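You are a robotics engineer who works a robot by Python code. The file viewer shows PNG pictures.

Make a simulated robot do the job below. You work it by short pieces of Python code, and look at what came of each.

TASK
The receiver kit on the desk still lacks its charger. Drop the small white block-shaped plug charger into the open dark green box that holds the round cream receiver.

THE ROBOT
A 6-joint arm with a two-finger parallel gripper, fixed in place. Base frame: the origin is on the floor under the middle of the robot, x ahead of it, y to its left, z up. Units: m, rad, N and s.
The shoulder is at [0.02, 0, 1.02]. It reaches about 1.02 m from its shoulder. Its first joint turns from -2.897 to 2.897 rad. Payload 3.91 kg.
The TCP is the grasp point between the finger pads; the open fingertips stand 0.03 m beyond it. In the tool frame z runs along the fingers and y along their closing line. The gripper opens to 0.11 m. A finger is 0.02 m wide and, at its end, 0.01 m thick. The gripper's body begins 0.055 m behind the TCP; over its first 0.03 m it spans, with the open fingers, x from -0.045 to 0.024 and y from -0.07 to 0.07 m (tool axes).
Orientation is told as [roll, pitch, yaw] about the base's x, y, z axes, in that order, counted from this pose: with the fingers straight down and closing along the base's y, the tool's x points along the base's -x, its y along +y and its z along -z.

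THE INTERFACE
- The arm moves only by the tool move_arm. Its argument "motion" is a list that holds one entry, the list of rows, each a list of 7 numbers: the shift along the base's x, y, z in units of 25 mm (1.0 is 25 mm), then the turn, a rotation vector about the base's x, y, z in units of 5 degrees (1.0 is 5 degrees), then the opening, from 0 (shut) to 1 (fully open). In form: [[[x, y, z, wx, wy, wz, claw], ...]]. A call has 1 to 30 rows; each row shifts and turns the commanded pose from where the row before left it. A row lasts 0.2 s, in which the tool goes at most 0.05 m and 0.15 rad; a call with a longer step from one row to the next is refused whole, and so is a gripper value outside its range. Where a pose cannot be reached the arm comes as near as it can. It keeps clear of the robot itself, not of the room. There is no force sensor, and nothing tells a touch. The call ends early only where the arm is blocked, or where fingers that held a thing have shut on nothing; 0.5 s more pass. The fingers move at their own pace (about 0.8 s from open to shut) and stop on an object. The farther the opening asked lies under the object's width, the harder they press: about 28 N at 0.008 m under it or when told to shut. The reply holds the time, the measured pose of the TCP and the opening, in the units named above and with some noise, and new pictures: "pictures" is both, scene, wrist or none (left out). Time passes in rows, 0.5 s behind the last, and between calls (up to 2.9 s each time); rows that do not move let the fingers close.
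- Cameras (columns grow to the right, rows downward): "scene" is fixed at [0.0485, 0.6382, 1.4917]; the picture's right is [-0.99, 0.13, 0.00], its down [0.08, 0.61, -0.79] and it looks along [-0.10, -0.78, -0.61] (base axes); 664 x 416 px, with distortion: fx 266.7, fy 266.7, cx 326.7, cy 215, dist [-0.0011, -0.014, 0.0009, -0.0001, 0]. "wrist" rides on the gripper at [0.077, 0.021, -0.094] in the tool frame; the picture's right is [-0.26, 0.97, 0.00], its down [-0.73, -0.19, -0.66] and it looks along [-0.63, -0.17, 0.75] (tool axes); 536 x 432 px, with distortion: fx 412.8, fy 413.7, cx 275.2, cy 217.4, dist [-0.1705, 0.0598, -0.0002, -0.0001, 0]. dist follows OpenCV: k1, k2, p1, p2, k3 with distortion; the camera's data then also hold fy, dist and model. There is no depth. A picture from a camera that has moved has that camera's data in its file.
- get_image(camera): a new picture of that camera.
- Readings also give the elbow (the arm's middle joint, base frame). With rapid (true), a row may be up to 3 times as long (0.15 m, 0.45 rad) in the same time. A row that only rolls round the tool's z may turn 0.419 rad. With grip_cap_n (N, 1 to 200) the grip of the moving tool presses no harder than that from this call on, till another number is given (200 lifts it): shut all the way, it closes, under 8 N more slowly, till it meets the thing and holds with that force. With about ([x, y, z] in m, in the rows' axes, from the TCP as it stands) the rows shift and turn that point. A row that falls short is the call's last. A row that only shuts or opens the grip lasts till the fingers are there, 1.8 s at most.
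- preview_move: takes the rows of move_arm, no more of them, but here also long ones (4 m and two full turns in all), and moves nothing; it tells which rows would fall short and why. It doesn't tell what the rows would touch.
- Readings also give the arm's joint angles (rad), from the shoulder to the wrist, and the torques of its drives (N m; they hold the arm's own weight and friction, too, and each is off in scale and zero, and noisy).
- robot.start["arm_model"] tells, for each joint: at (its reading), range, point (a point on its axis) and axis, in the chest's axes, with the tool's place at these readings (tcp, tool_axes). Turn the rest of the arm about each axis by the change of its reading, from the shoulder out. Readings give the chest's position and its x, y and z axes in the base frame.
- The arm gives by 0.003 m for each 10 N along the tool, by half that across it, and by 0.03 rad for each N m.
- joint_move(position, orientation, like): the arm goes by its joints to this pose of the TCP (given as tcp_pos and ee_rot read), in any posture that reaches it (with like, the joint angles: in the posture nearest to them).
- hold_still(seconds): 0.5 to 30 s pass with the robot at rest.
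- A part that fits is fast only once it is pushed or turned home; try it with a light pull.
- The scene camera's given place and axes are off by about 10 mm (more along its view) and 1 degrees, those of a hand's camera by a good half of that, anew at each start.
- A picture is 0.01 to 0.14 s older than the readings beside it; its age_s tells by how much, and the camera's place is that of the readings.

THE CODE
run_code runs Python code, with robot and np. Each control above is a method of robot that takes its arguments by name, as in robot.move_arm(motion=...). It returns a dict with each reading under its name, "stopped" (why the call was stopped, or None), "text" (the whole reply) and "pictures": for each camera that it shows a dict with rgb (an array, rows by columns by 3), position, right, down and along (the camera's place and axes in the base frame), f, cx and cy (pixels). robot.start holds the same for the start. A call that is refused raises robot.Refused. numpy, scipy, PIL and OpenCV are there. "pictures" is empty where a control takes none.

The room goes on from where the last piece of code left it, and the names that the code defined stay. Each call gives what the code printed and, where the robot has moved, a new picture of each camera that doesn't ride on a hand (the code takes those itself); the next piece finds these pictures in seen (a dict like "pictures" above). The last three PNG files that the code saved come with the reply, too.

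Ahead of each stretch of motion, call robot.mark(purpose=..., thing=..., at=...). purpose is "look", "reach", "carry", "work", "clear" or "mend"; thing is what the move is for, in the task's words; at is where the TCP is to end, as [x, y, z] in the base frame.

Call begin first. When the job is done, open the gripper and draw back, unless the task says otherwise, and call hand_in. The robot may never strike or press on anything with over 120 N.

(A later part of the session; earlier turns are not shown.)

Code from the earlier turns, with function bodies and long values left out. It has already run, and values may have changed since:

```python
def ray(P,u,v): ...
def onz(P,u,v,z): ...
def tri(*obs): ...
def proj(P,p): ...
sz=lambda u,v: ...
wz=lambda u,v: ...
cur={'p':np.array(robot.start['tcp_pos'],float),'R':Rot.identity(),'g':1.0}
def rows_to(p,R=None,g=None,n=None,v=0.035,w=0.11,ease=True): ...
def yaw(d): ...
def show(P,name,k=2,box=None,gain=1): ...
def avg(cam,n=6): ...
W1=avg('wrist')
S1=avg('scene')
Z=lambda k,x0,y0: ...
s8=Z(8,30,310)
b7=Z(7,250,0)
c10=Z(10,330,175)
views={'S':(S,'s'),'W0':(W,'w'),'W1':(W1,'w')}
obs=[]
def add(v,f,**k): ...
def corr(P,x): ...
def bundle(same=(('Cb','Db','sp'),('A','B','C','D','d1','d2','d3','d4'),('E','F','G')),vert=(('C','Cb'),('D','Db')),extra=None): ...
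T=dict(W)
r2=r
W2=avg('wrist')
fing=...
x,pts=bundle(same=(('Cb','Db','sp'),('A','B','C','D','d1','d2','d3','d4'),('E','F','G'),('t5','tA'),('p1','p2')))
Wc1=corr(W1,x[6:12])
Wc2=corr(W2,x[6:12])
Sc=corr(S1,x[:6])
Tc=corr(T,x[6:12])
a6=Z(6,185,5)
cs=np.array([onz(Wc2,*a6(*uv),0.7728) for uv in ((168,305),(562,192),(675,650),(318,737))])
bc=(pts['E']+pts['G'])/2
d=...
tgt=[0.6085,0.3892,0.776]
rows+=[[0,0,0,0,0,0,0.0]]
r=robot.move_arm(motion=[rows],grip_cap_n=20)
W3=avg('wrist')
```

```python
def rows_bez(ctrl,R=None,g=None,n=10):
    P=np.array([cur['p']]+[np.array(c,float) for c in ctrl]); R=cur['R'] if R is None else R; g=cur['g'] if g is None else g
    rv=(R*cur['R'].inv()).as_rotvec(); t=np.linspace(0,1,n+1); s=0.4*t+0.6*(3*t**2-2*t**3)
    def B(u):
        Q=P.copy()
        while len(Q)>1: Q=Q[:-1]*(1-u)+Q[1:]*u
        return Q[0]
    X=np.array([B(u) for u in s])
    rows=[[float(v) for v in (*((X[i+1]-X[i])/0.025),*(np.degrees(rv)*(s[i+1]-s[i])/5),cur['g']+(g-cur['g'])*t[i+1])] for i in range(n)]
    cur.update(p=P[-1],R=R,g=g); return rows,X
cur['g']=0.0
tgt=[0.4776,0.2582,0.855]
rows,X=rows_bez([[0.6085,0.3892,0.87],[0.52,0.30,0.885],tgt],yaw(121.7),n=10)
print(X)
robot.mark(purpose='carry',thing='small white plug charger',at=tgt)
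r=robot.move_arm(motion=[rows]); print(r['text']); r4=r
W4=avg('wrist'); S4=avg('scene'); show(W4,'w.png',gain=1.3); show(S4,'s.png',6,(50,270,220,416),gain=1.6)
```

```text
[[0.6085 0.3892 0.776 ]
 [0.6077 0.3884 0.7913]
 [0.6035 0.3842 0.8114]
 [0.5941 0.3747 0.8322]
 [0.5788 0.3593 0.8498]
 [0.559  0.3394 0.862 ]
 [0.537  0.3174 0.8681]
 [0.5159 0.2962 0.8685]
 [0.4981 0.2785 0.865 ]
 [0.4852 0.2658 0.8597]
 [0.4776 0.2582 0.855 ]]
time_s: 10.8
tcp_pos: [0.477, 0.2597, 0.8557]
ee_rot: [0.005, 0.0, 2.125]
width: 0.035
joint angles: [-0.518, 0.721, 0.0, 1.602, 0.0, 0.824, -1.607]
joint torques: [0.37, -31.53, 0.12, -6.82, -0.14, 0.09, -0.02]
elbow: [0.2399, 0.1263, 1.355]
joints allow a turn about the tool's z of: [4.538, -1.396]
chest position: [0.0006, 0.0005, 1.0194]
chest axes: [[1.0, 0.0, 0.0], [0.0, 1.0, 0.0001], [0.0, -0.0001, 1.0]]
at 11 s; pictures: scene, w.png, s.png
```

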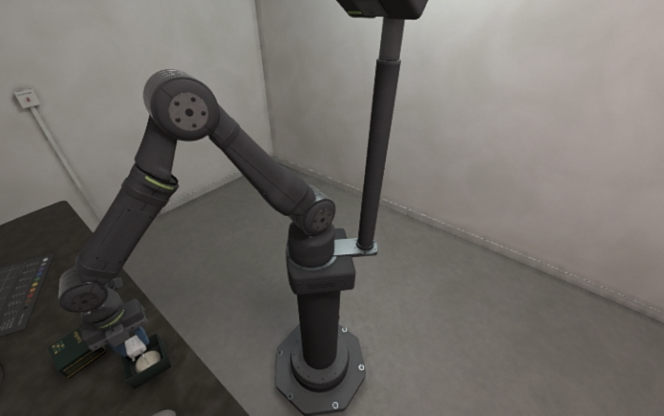

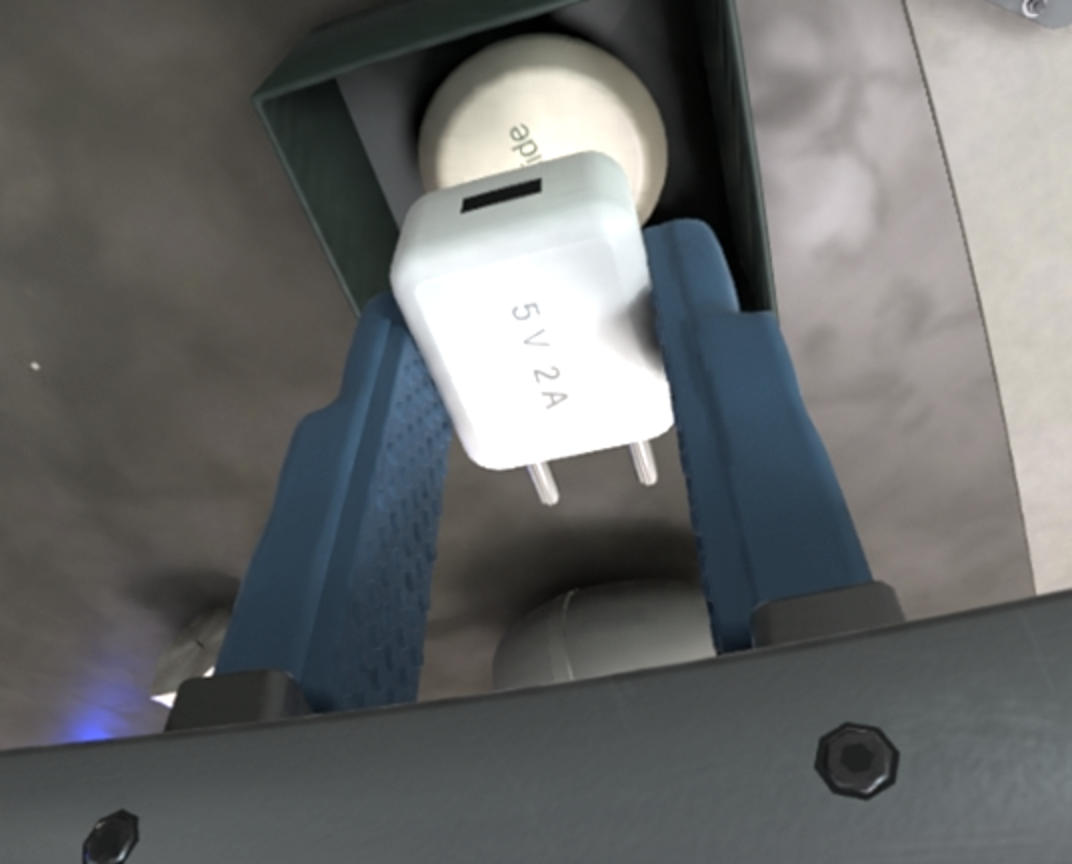

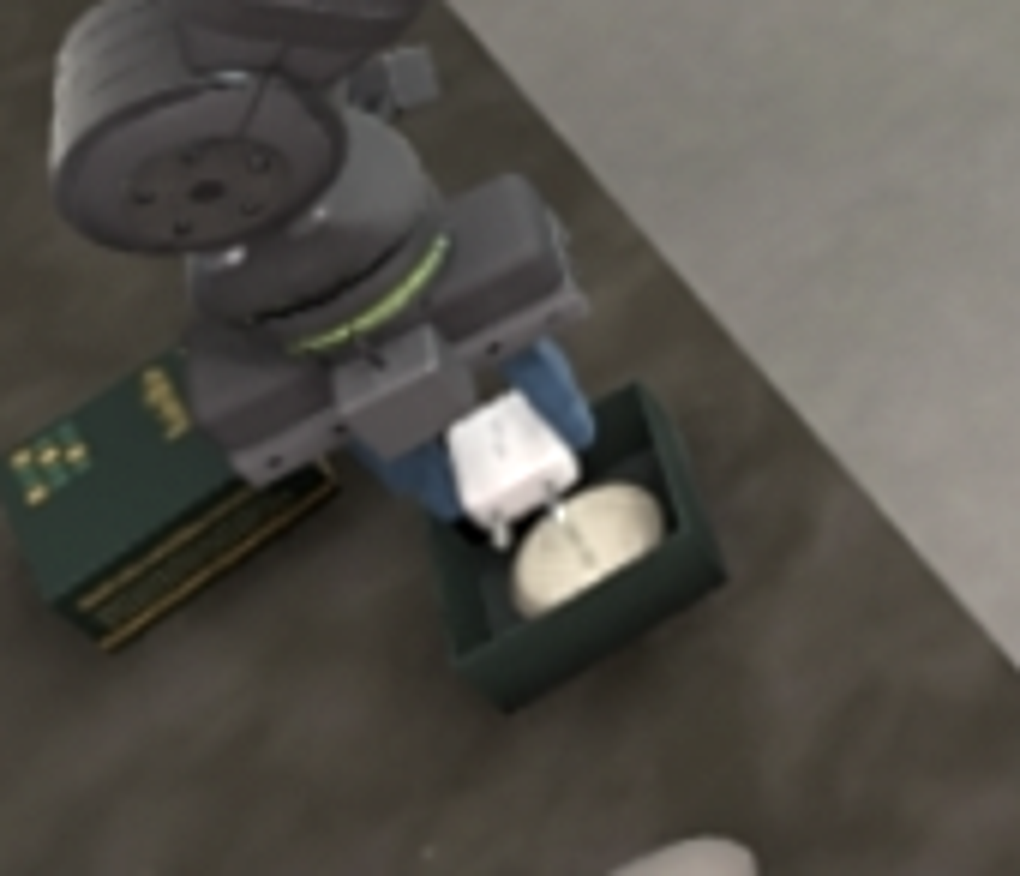

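```python
views['W3']=(W3,'w');views['W4']=(W4,'w')
add('W3',wz,sp=(1048,419))
add('W4',wz,F=(255,99),sp=(35,366),te=(519,132),td=(526,148))
add('W1',b7,te=(458,369),td=(492,364))
x,pts=bundle(same=(('Cb','Db','sp'),('A','B','C','D','d1','d2','d3','d4'),('E','F','G'),('t5','tA'),('p1','p2'),('te','td')))
Wc4=corr(W4,x[6:12])
bc=(pts['E']+pts['G'])/2; print('centre',bc,'receiver above desk',pts['te'][2]-pts['sp'][2])
ex=np.array([np.cos(np.radians(121.7)),np.sin(np.radians(121.7)),0]);ey=np.cross([0,0,1],ex)
tcp=np.array(r4['tcp_pos'])
for n,p in [('E',pts['E']),('F',pts['F']),('G',pts['G']),('rimR',onz(Wc4,*wz(772,300),pts['F'][2])),('rimR',onz(Wc4,*wz(733,10),pts['F'][2])),('rimL',onz(Wc4,*wz(359,313),pts['F'][2])),('prong',onz(Wc4,*wz(550,502),tcp[2]-0.017)),('prong',onz(Wc4,*wz(648,483),tcp[2]-0.017)),('usb',onz(Wc4,*wz(501,195),tcp[2]-0.017))]:
    print(n,round((p-tcp)@ex,4),round((p-tcp)@ey,4))
```

```text
cost 8157.870785719113 cams [-0.0204 -0.1786  0.0768 -0.0911 -0.1277 -0.1963 -0.0233  0.0054  0.0472
 -0.0872  0.1413 -0.0766]
A [0.7114 0.1874 0.7945] [0.0018 0.0011 0.0039]
Ag [0.8015 0.2277 0.6577] [0.0049 0.0017 0.006 ]
B [0.7731 0.2781 0.7945] [0.002  0.0011 0.0039]
C [0.6902 0.3335 0.7978] [0.0014 0.0009 0.0039]
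Cb [0.6888 0.3337 0.7688] [0.0014 0.0009 0.0039]
D [0.6311 0.2586 0.7978] [0.001  0.0008 0.0039]
Db [0.6292 0.2587 0.7688] [0.001  0.0008 0.0039]
E [0.4799 0.2115 0.8656] [0.0005 0.0005 0.004 ]
F [0.5145 0.2487 0.8698] [0.0007 0.0006 0.0039]
G [0.4909 0.3016 0.8628] [0.0007 0.0009 0.004 ]
d1 [0.7592 0.2733 0.7943] [0.0019 0.0011 0.0039]
d2 [0.7461 0.2708 0.7943] [0.0018 0.001  0.0039]
d3 [0.7293 0.2743 0.7963] [0.0018 0.001  0.0039]
d4 [0.7341 0.2932 0.7963] [0.0018 0.0011 0.0039]
p1 [0.5854 0.4363 0.7839] [0.0008 0.0006 0.0039]
p2 [0.5758 0.4257 0.7833] [0.0008 0.0005 0.0039]
sp [0.5411 0.3827 0.7714] [0.0007 0.0003 0.0038]
t5 [0.612  0.4032 0.7982] [0.0007 0.0005 0.0039]
tA [0.6025 0.4113 0.7975] [0.0007 0.0005 0.0039]
td [0.4916 0.2566 0.8432] [0.0005 0.0004 0.0039]
te [0.493  0.2552 0.8435] [0.0005 0.0004 0.0039]
centre [0.4854 0.2566 0.8642] receiver above desk 0.07209997700379711
E -0.0425 0.0229
F -0.0291 -0.0261
G 0.0284 -0.0338
rimR -0.0092 0.006
rimR -0.0304 0.0024
rimL -0.0125 -0.0236
prong 0.0491 -0.0149
prong 0.0473 -0.0001
usb -0.0026 -0.0146
at 11 s; pictures: none, as the robot has not moved
```

```python
obs[:]=[o for o in obs if not(o[0]=='W4' and o[1]=='sp')]
x,pts=bundle(same=(('Cb','Db','sp'),('A','B','C','D','d1','d2','d3','d4'),('E','F','G'),('t5','tA'),('p1','p2'),('te','td')))
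Wc4=corr(W4,x[6:12]); print('speck would be at',proj(Wc4,pts['sp'])*2)
bc=(pts['E']+pts['G'])/2; print('centre',bc,'receiver above desk',pts['te'][2]-pts['sp'][2])
for n,p in [('E',pts['E']),('F',pts['F']),('G',pts['G']),('rimR',onz(Wc4,*wz(772,300),pts['F'][2])),('rimR',onz(Wc4,*wz(733,10),pts['F'][2])),('rimL',onz(Wc4,*wz(359,313),pts['F'][2])),('prong',onz(Wc4,*wz(550,502),tcp[2]-0.017)),('prong',onz(Wc4,*wz(648,483),tcp[2]-0.017)),('usb',onz(Wc4,*wz(501,195),tcp[2]-0.017))]:
    print(n,round((p-tcp)@ex,4),round((p-tcp)@ey,4))
```

```text
cost 10.281079600953335 cams [ 0.0013 -0.0054 -0.0004  0.0031 -0.0012 -0.0091  0.001   0.0043  0.0051
 -0.001  -0.0049  0.0106]
A [0.6717 0.1535 0.7942] [0.0017 0.0011 0.004 ]
Ag [0.6708 0.1529 0.7529] [0.0032 0.0011 0.0051]
B [0.7377 0.2192 0.7944] [0.0019 0.0012 0.004 ]
C [0.6733 0.2843 0.7942] [0.0014 0.001  0.004 ]
Cb [0.6735 0.2846 0.7488] [0.0014 0.001  0.0039]
D [0.6056 0.2178 0.7945] [0.0011 0.0009 0.004 ]
Db [0.6054 0.2177 0.7484] [0.0011 0.0009 0.0039]
E [0.4583 0.2062 0.7966] [0.0008 0.0006 0.0041]
F [0.5323 0.2519 0.7966] [0.0008 0.0008 0.0041]
G [0.4884 0.3235 0.7966] [0.0009 0.0009 0.0041]
d1 [0.7243 0.2169 0.7944] [0.0018 0.0012 0.004 ]
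d2 [0.712  0.2169 0.7945] [0.0017 0.0011 0.004 ]
d3 [0.7    0.2166 0.7944] [0.0018 0.0012 0.004 ]
d4 [0.7063 0.235  0.7944] [0.0018 0.0012 0.004 ]
p1 [0.5895 0.4256 0.7605] [0.0008 0.0008 0.004 ]
p2 [0.5752 0.4131 0.7606] [0.0008 0.0008 0.004 ]
sp [0.5005 0.3721 0.7484] [0.0008 0.0005 0.0039]
t5 [0.6143 0.3827 0.7732] [0.0007 0.0008 0.004 ]
tA [0.6035 0.3948 0.7732] [0.0008 0.0008 0.004 ]
td [0.4786 0.2589 0.7692] [0.0006 0.0006 0.0043]
te [0.481  0.2558 0.7691] [0.0006 0.0006 0.0043]
speck would be at [[369.4733 434.1597]]
centre [0.4734 0.2649 0.7966] receiver above desk 0.020715284841108406
E -0.0357 0.044
F -0.0357 -0.043
G 0.0483 -0.0433
rimR 0.0348 0.0442
rimR -0.0268 0.0446
rimL 0.0137 -0.0429
prong 0.0396 -0.0074
prong 0.0399 0.0115
usb -0.0217 0.0025
at 11 s; pictures: none, as the robot has not moved
```

```python
tgt=(cur['p']-0.0012*ex); tgt[2]=0.7975; tgt=[float(v) for v in tgt]
robot.mark(purpose='carry',thing='small white plug charger',at=tgt)
r=robot.move_arm(motion=[rows_to(tgt,n=6)]); print(r['text'])
W5=avg('wrist'); S5=avg('scene'); show(W5,'w.png',gain=1.2); show(S5,'s.png',6,(50,270,220,416),gain=1.6)
```

```text
time_s: 12.3
tcp_pos: [0.4774, 0.2597, 0.7962]
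ee_rot: [0.005, -0.002, 2.125]
width: 0.035
joint angles: [-0.517, 0.829, 0.0, 1.606, 0.002, 0.712, -1.607]
joint torques: [-0.51, -34.34, 0.02, -4.82, -0.06, 0.06, -0.12]
elbow: [0.2715, 0.1427, 1.3258]
joints allow a turn about the tool's z of: [4.538, -1.396]
chest position: [0.0006, 0.0006, 1.0194]
chest axes: [[1.0, 0.0, -0.0001], [0.0, 1.0, 0.0], [0.0001, 0.0, 1.0]]
at 12 s; pictures: scene, w.png, s.png
```

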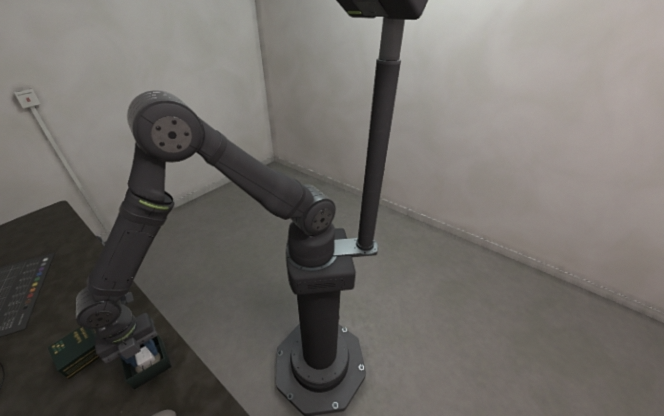

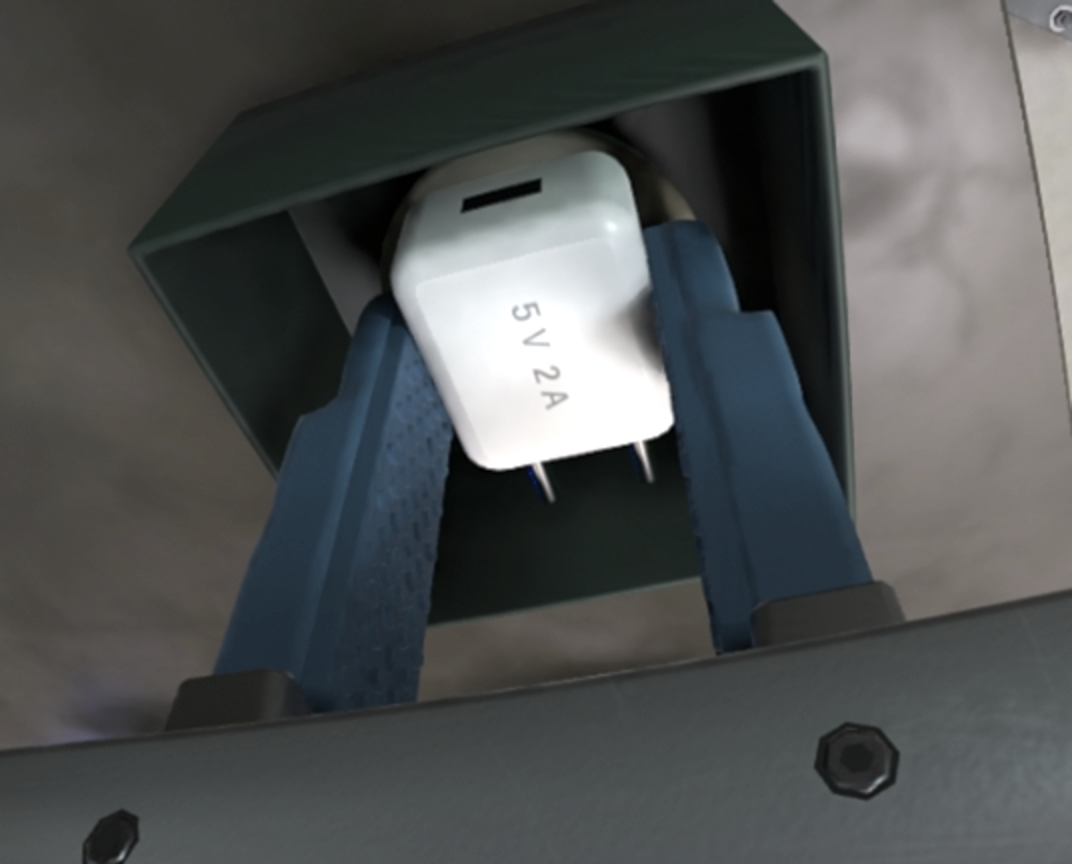

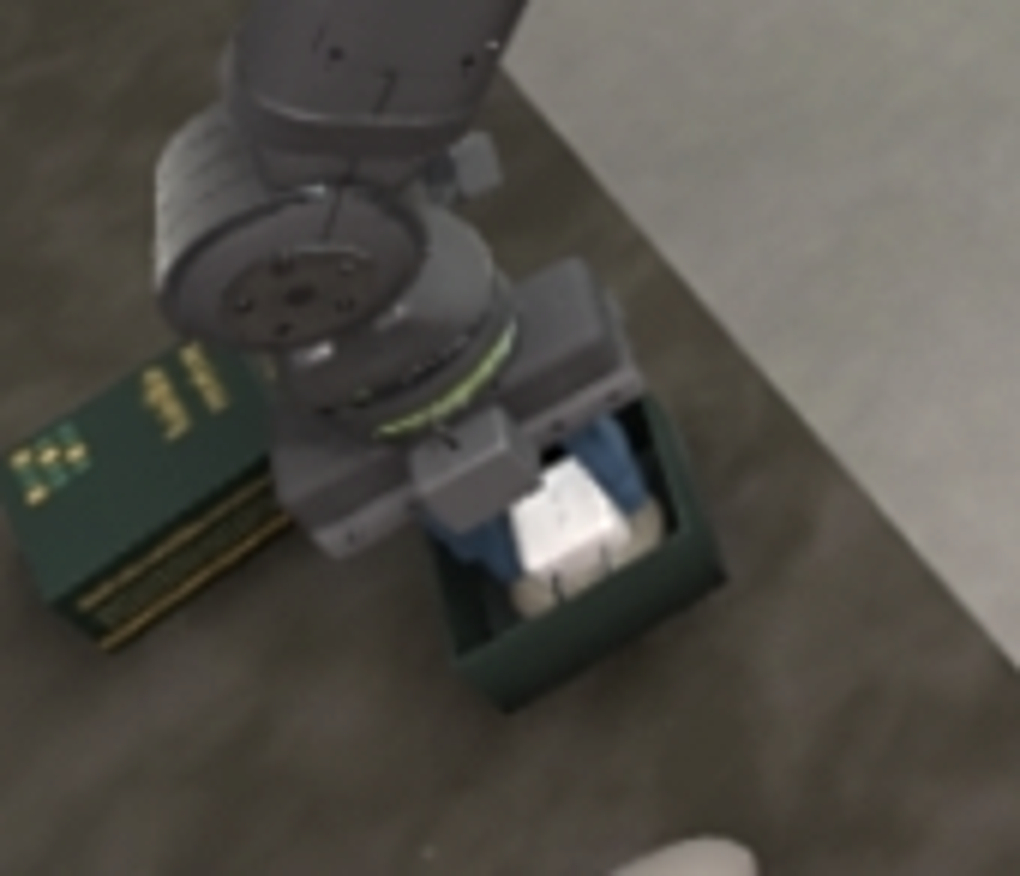

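```python
p0=cur['p'].copy(); tgt=p0-0.045*ex; tgt[2]=0.95; tgt=[float(v) for v in tgt]
robot.mark(purpose='clear',thing='small white plug charger',at=tgt)
cur['g']=0.43
rows,X=rows_bez([p0+[0,0,0.07],p0+[0,0,0.12],tgt],n=8)
for i,row in enumerate(rows):
    if X[i][2]>0.86: row[6]=1.0
cur['g']=1.0
print(X,[r_[6] for r_ in rows])
r=robot.move_arm(motion=[[[0,0,0,0,0,0,0.43]]+rows]); print(r['text'])
W6=avg('wrist'); S6=avg('scene'); show(W6,'w.png',gain=1.2); show(S6,'s.png',6,(30,270,220,416),gain=1.6)
Wc6=corr(W6,x[6:12]); print(proj(Wc6,np.array([pts[k] for k in 'EFG']))*2)
```

```text
[[0.4782 0.2572 0.7975]
 [0.4782 0.2572 0.8131]
 [0.4784 0.2569 0.836 ]
 [0.4792 0.2557 0.862 ]
 [0.4812 0.2524 0.8878]
 [0.485  0.2462 0.9107]
 [0.4906 0.2371 0.9291]
 [0.4969 0.227  0.9423]
 [0.5019 0.2189 0.95  ]] [0.43, 0.43, 0.43, 1.0, 1.0, 1.0, 1.0, 1.0]
time_s: 15.0
tcp_pos: [0.5017, 0.2211, 0.9518]
ee_rot: [-0.001, -0.001, 2.122]
width: 0.1099
joint angles: [-0.428, 0.574, 0.0, 1.543, 0.002, 1.023, -1.696]
joint torques: [-0.38, -28.7, -0.06, -7.66, -0.16, 0.09, 0.03]
elbow: [0.2067, 0.0826, 1.3894]
joints allow a turn about the tool's z of: [4.712, -1.222]
chest position: [0.0006, 0.0006, 1.0194]
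chest axes: [[1.0, 0.0, 0.0], [0.0, 1.0, 0.0], [0.0, 0.0, 1.0]]
[[696.9148  65.6735]
 [418.2555 140.8794]
 [499.7364 354.0413]]
at 15 s; pictures: scene, w.png, s.png
```

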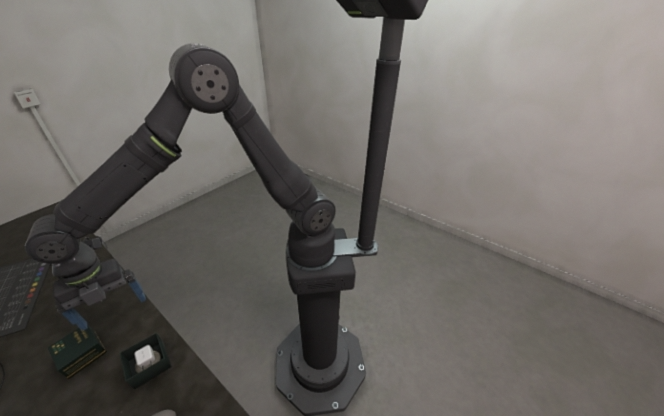

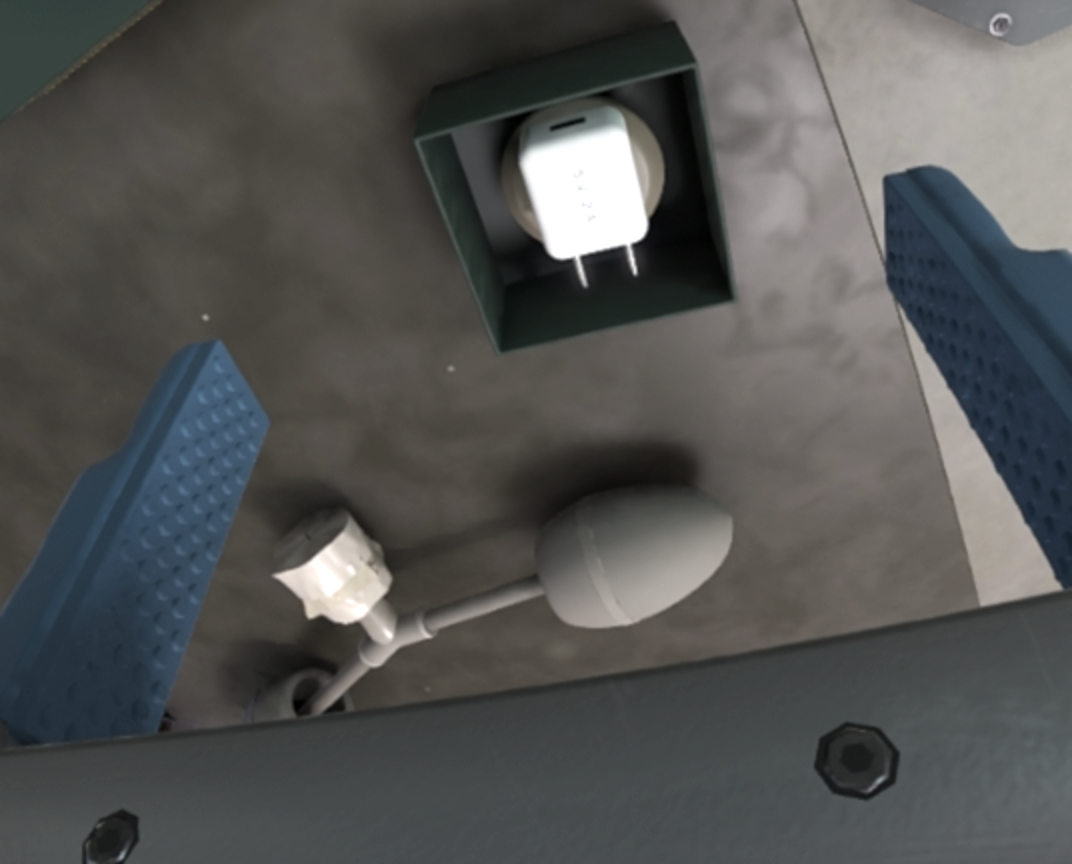

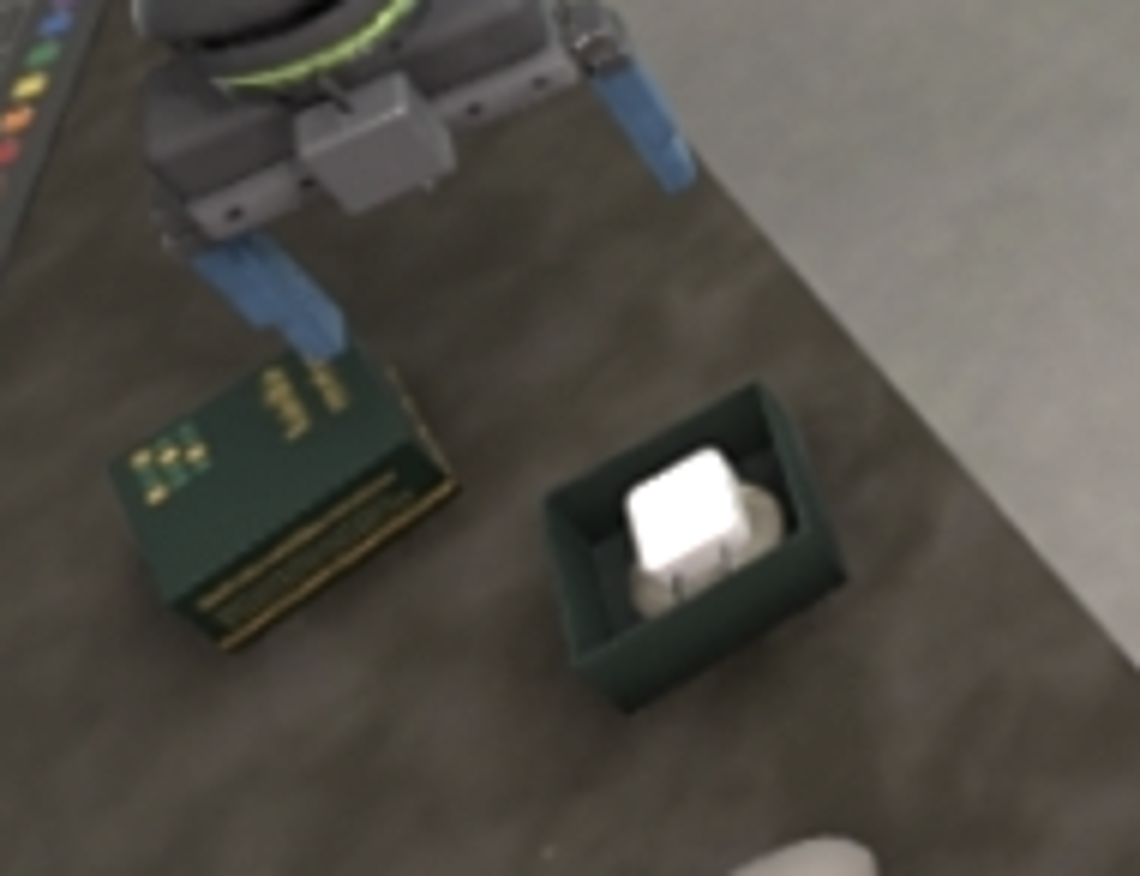

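Request:
hand_in()

```text
Handed in.
```

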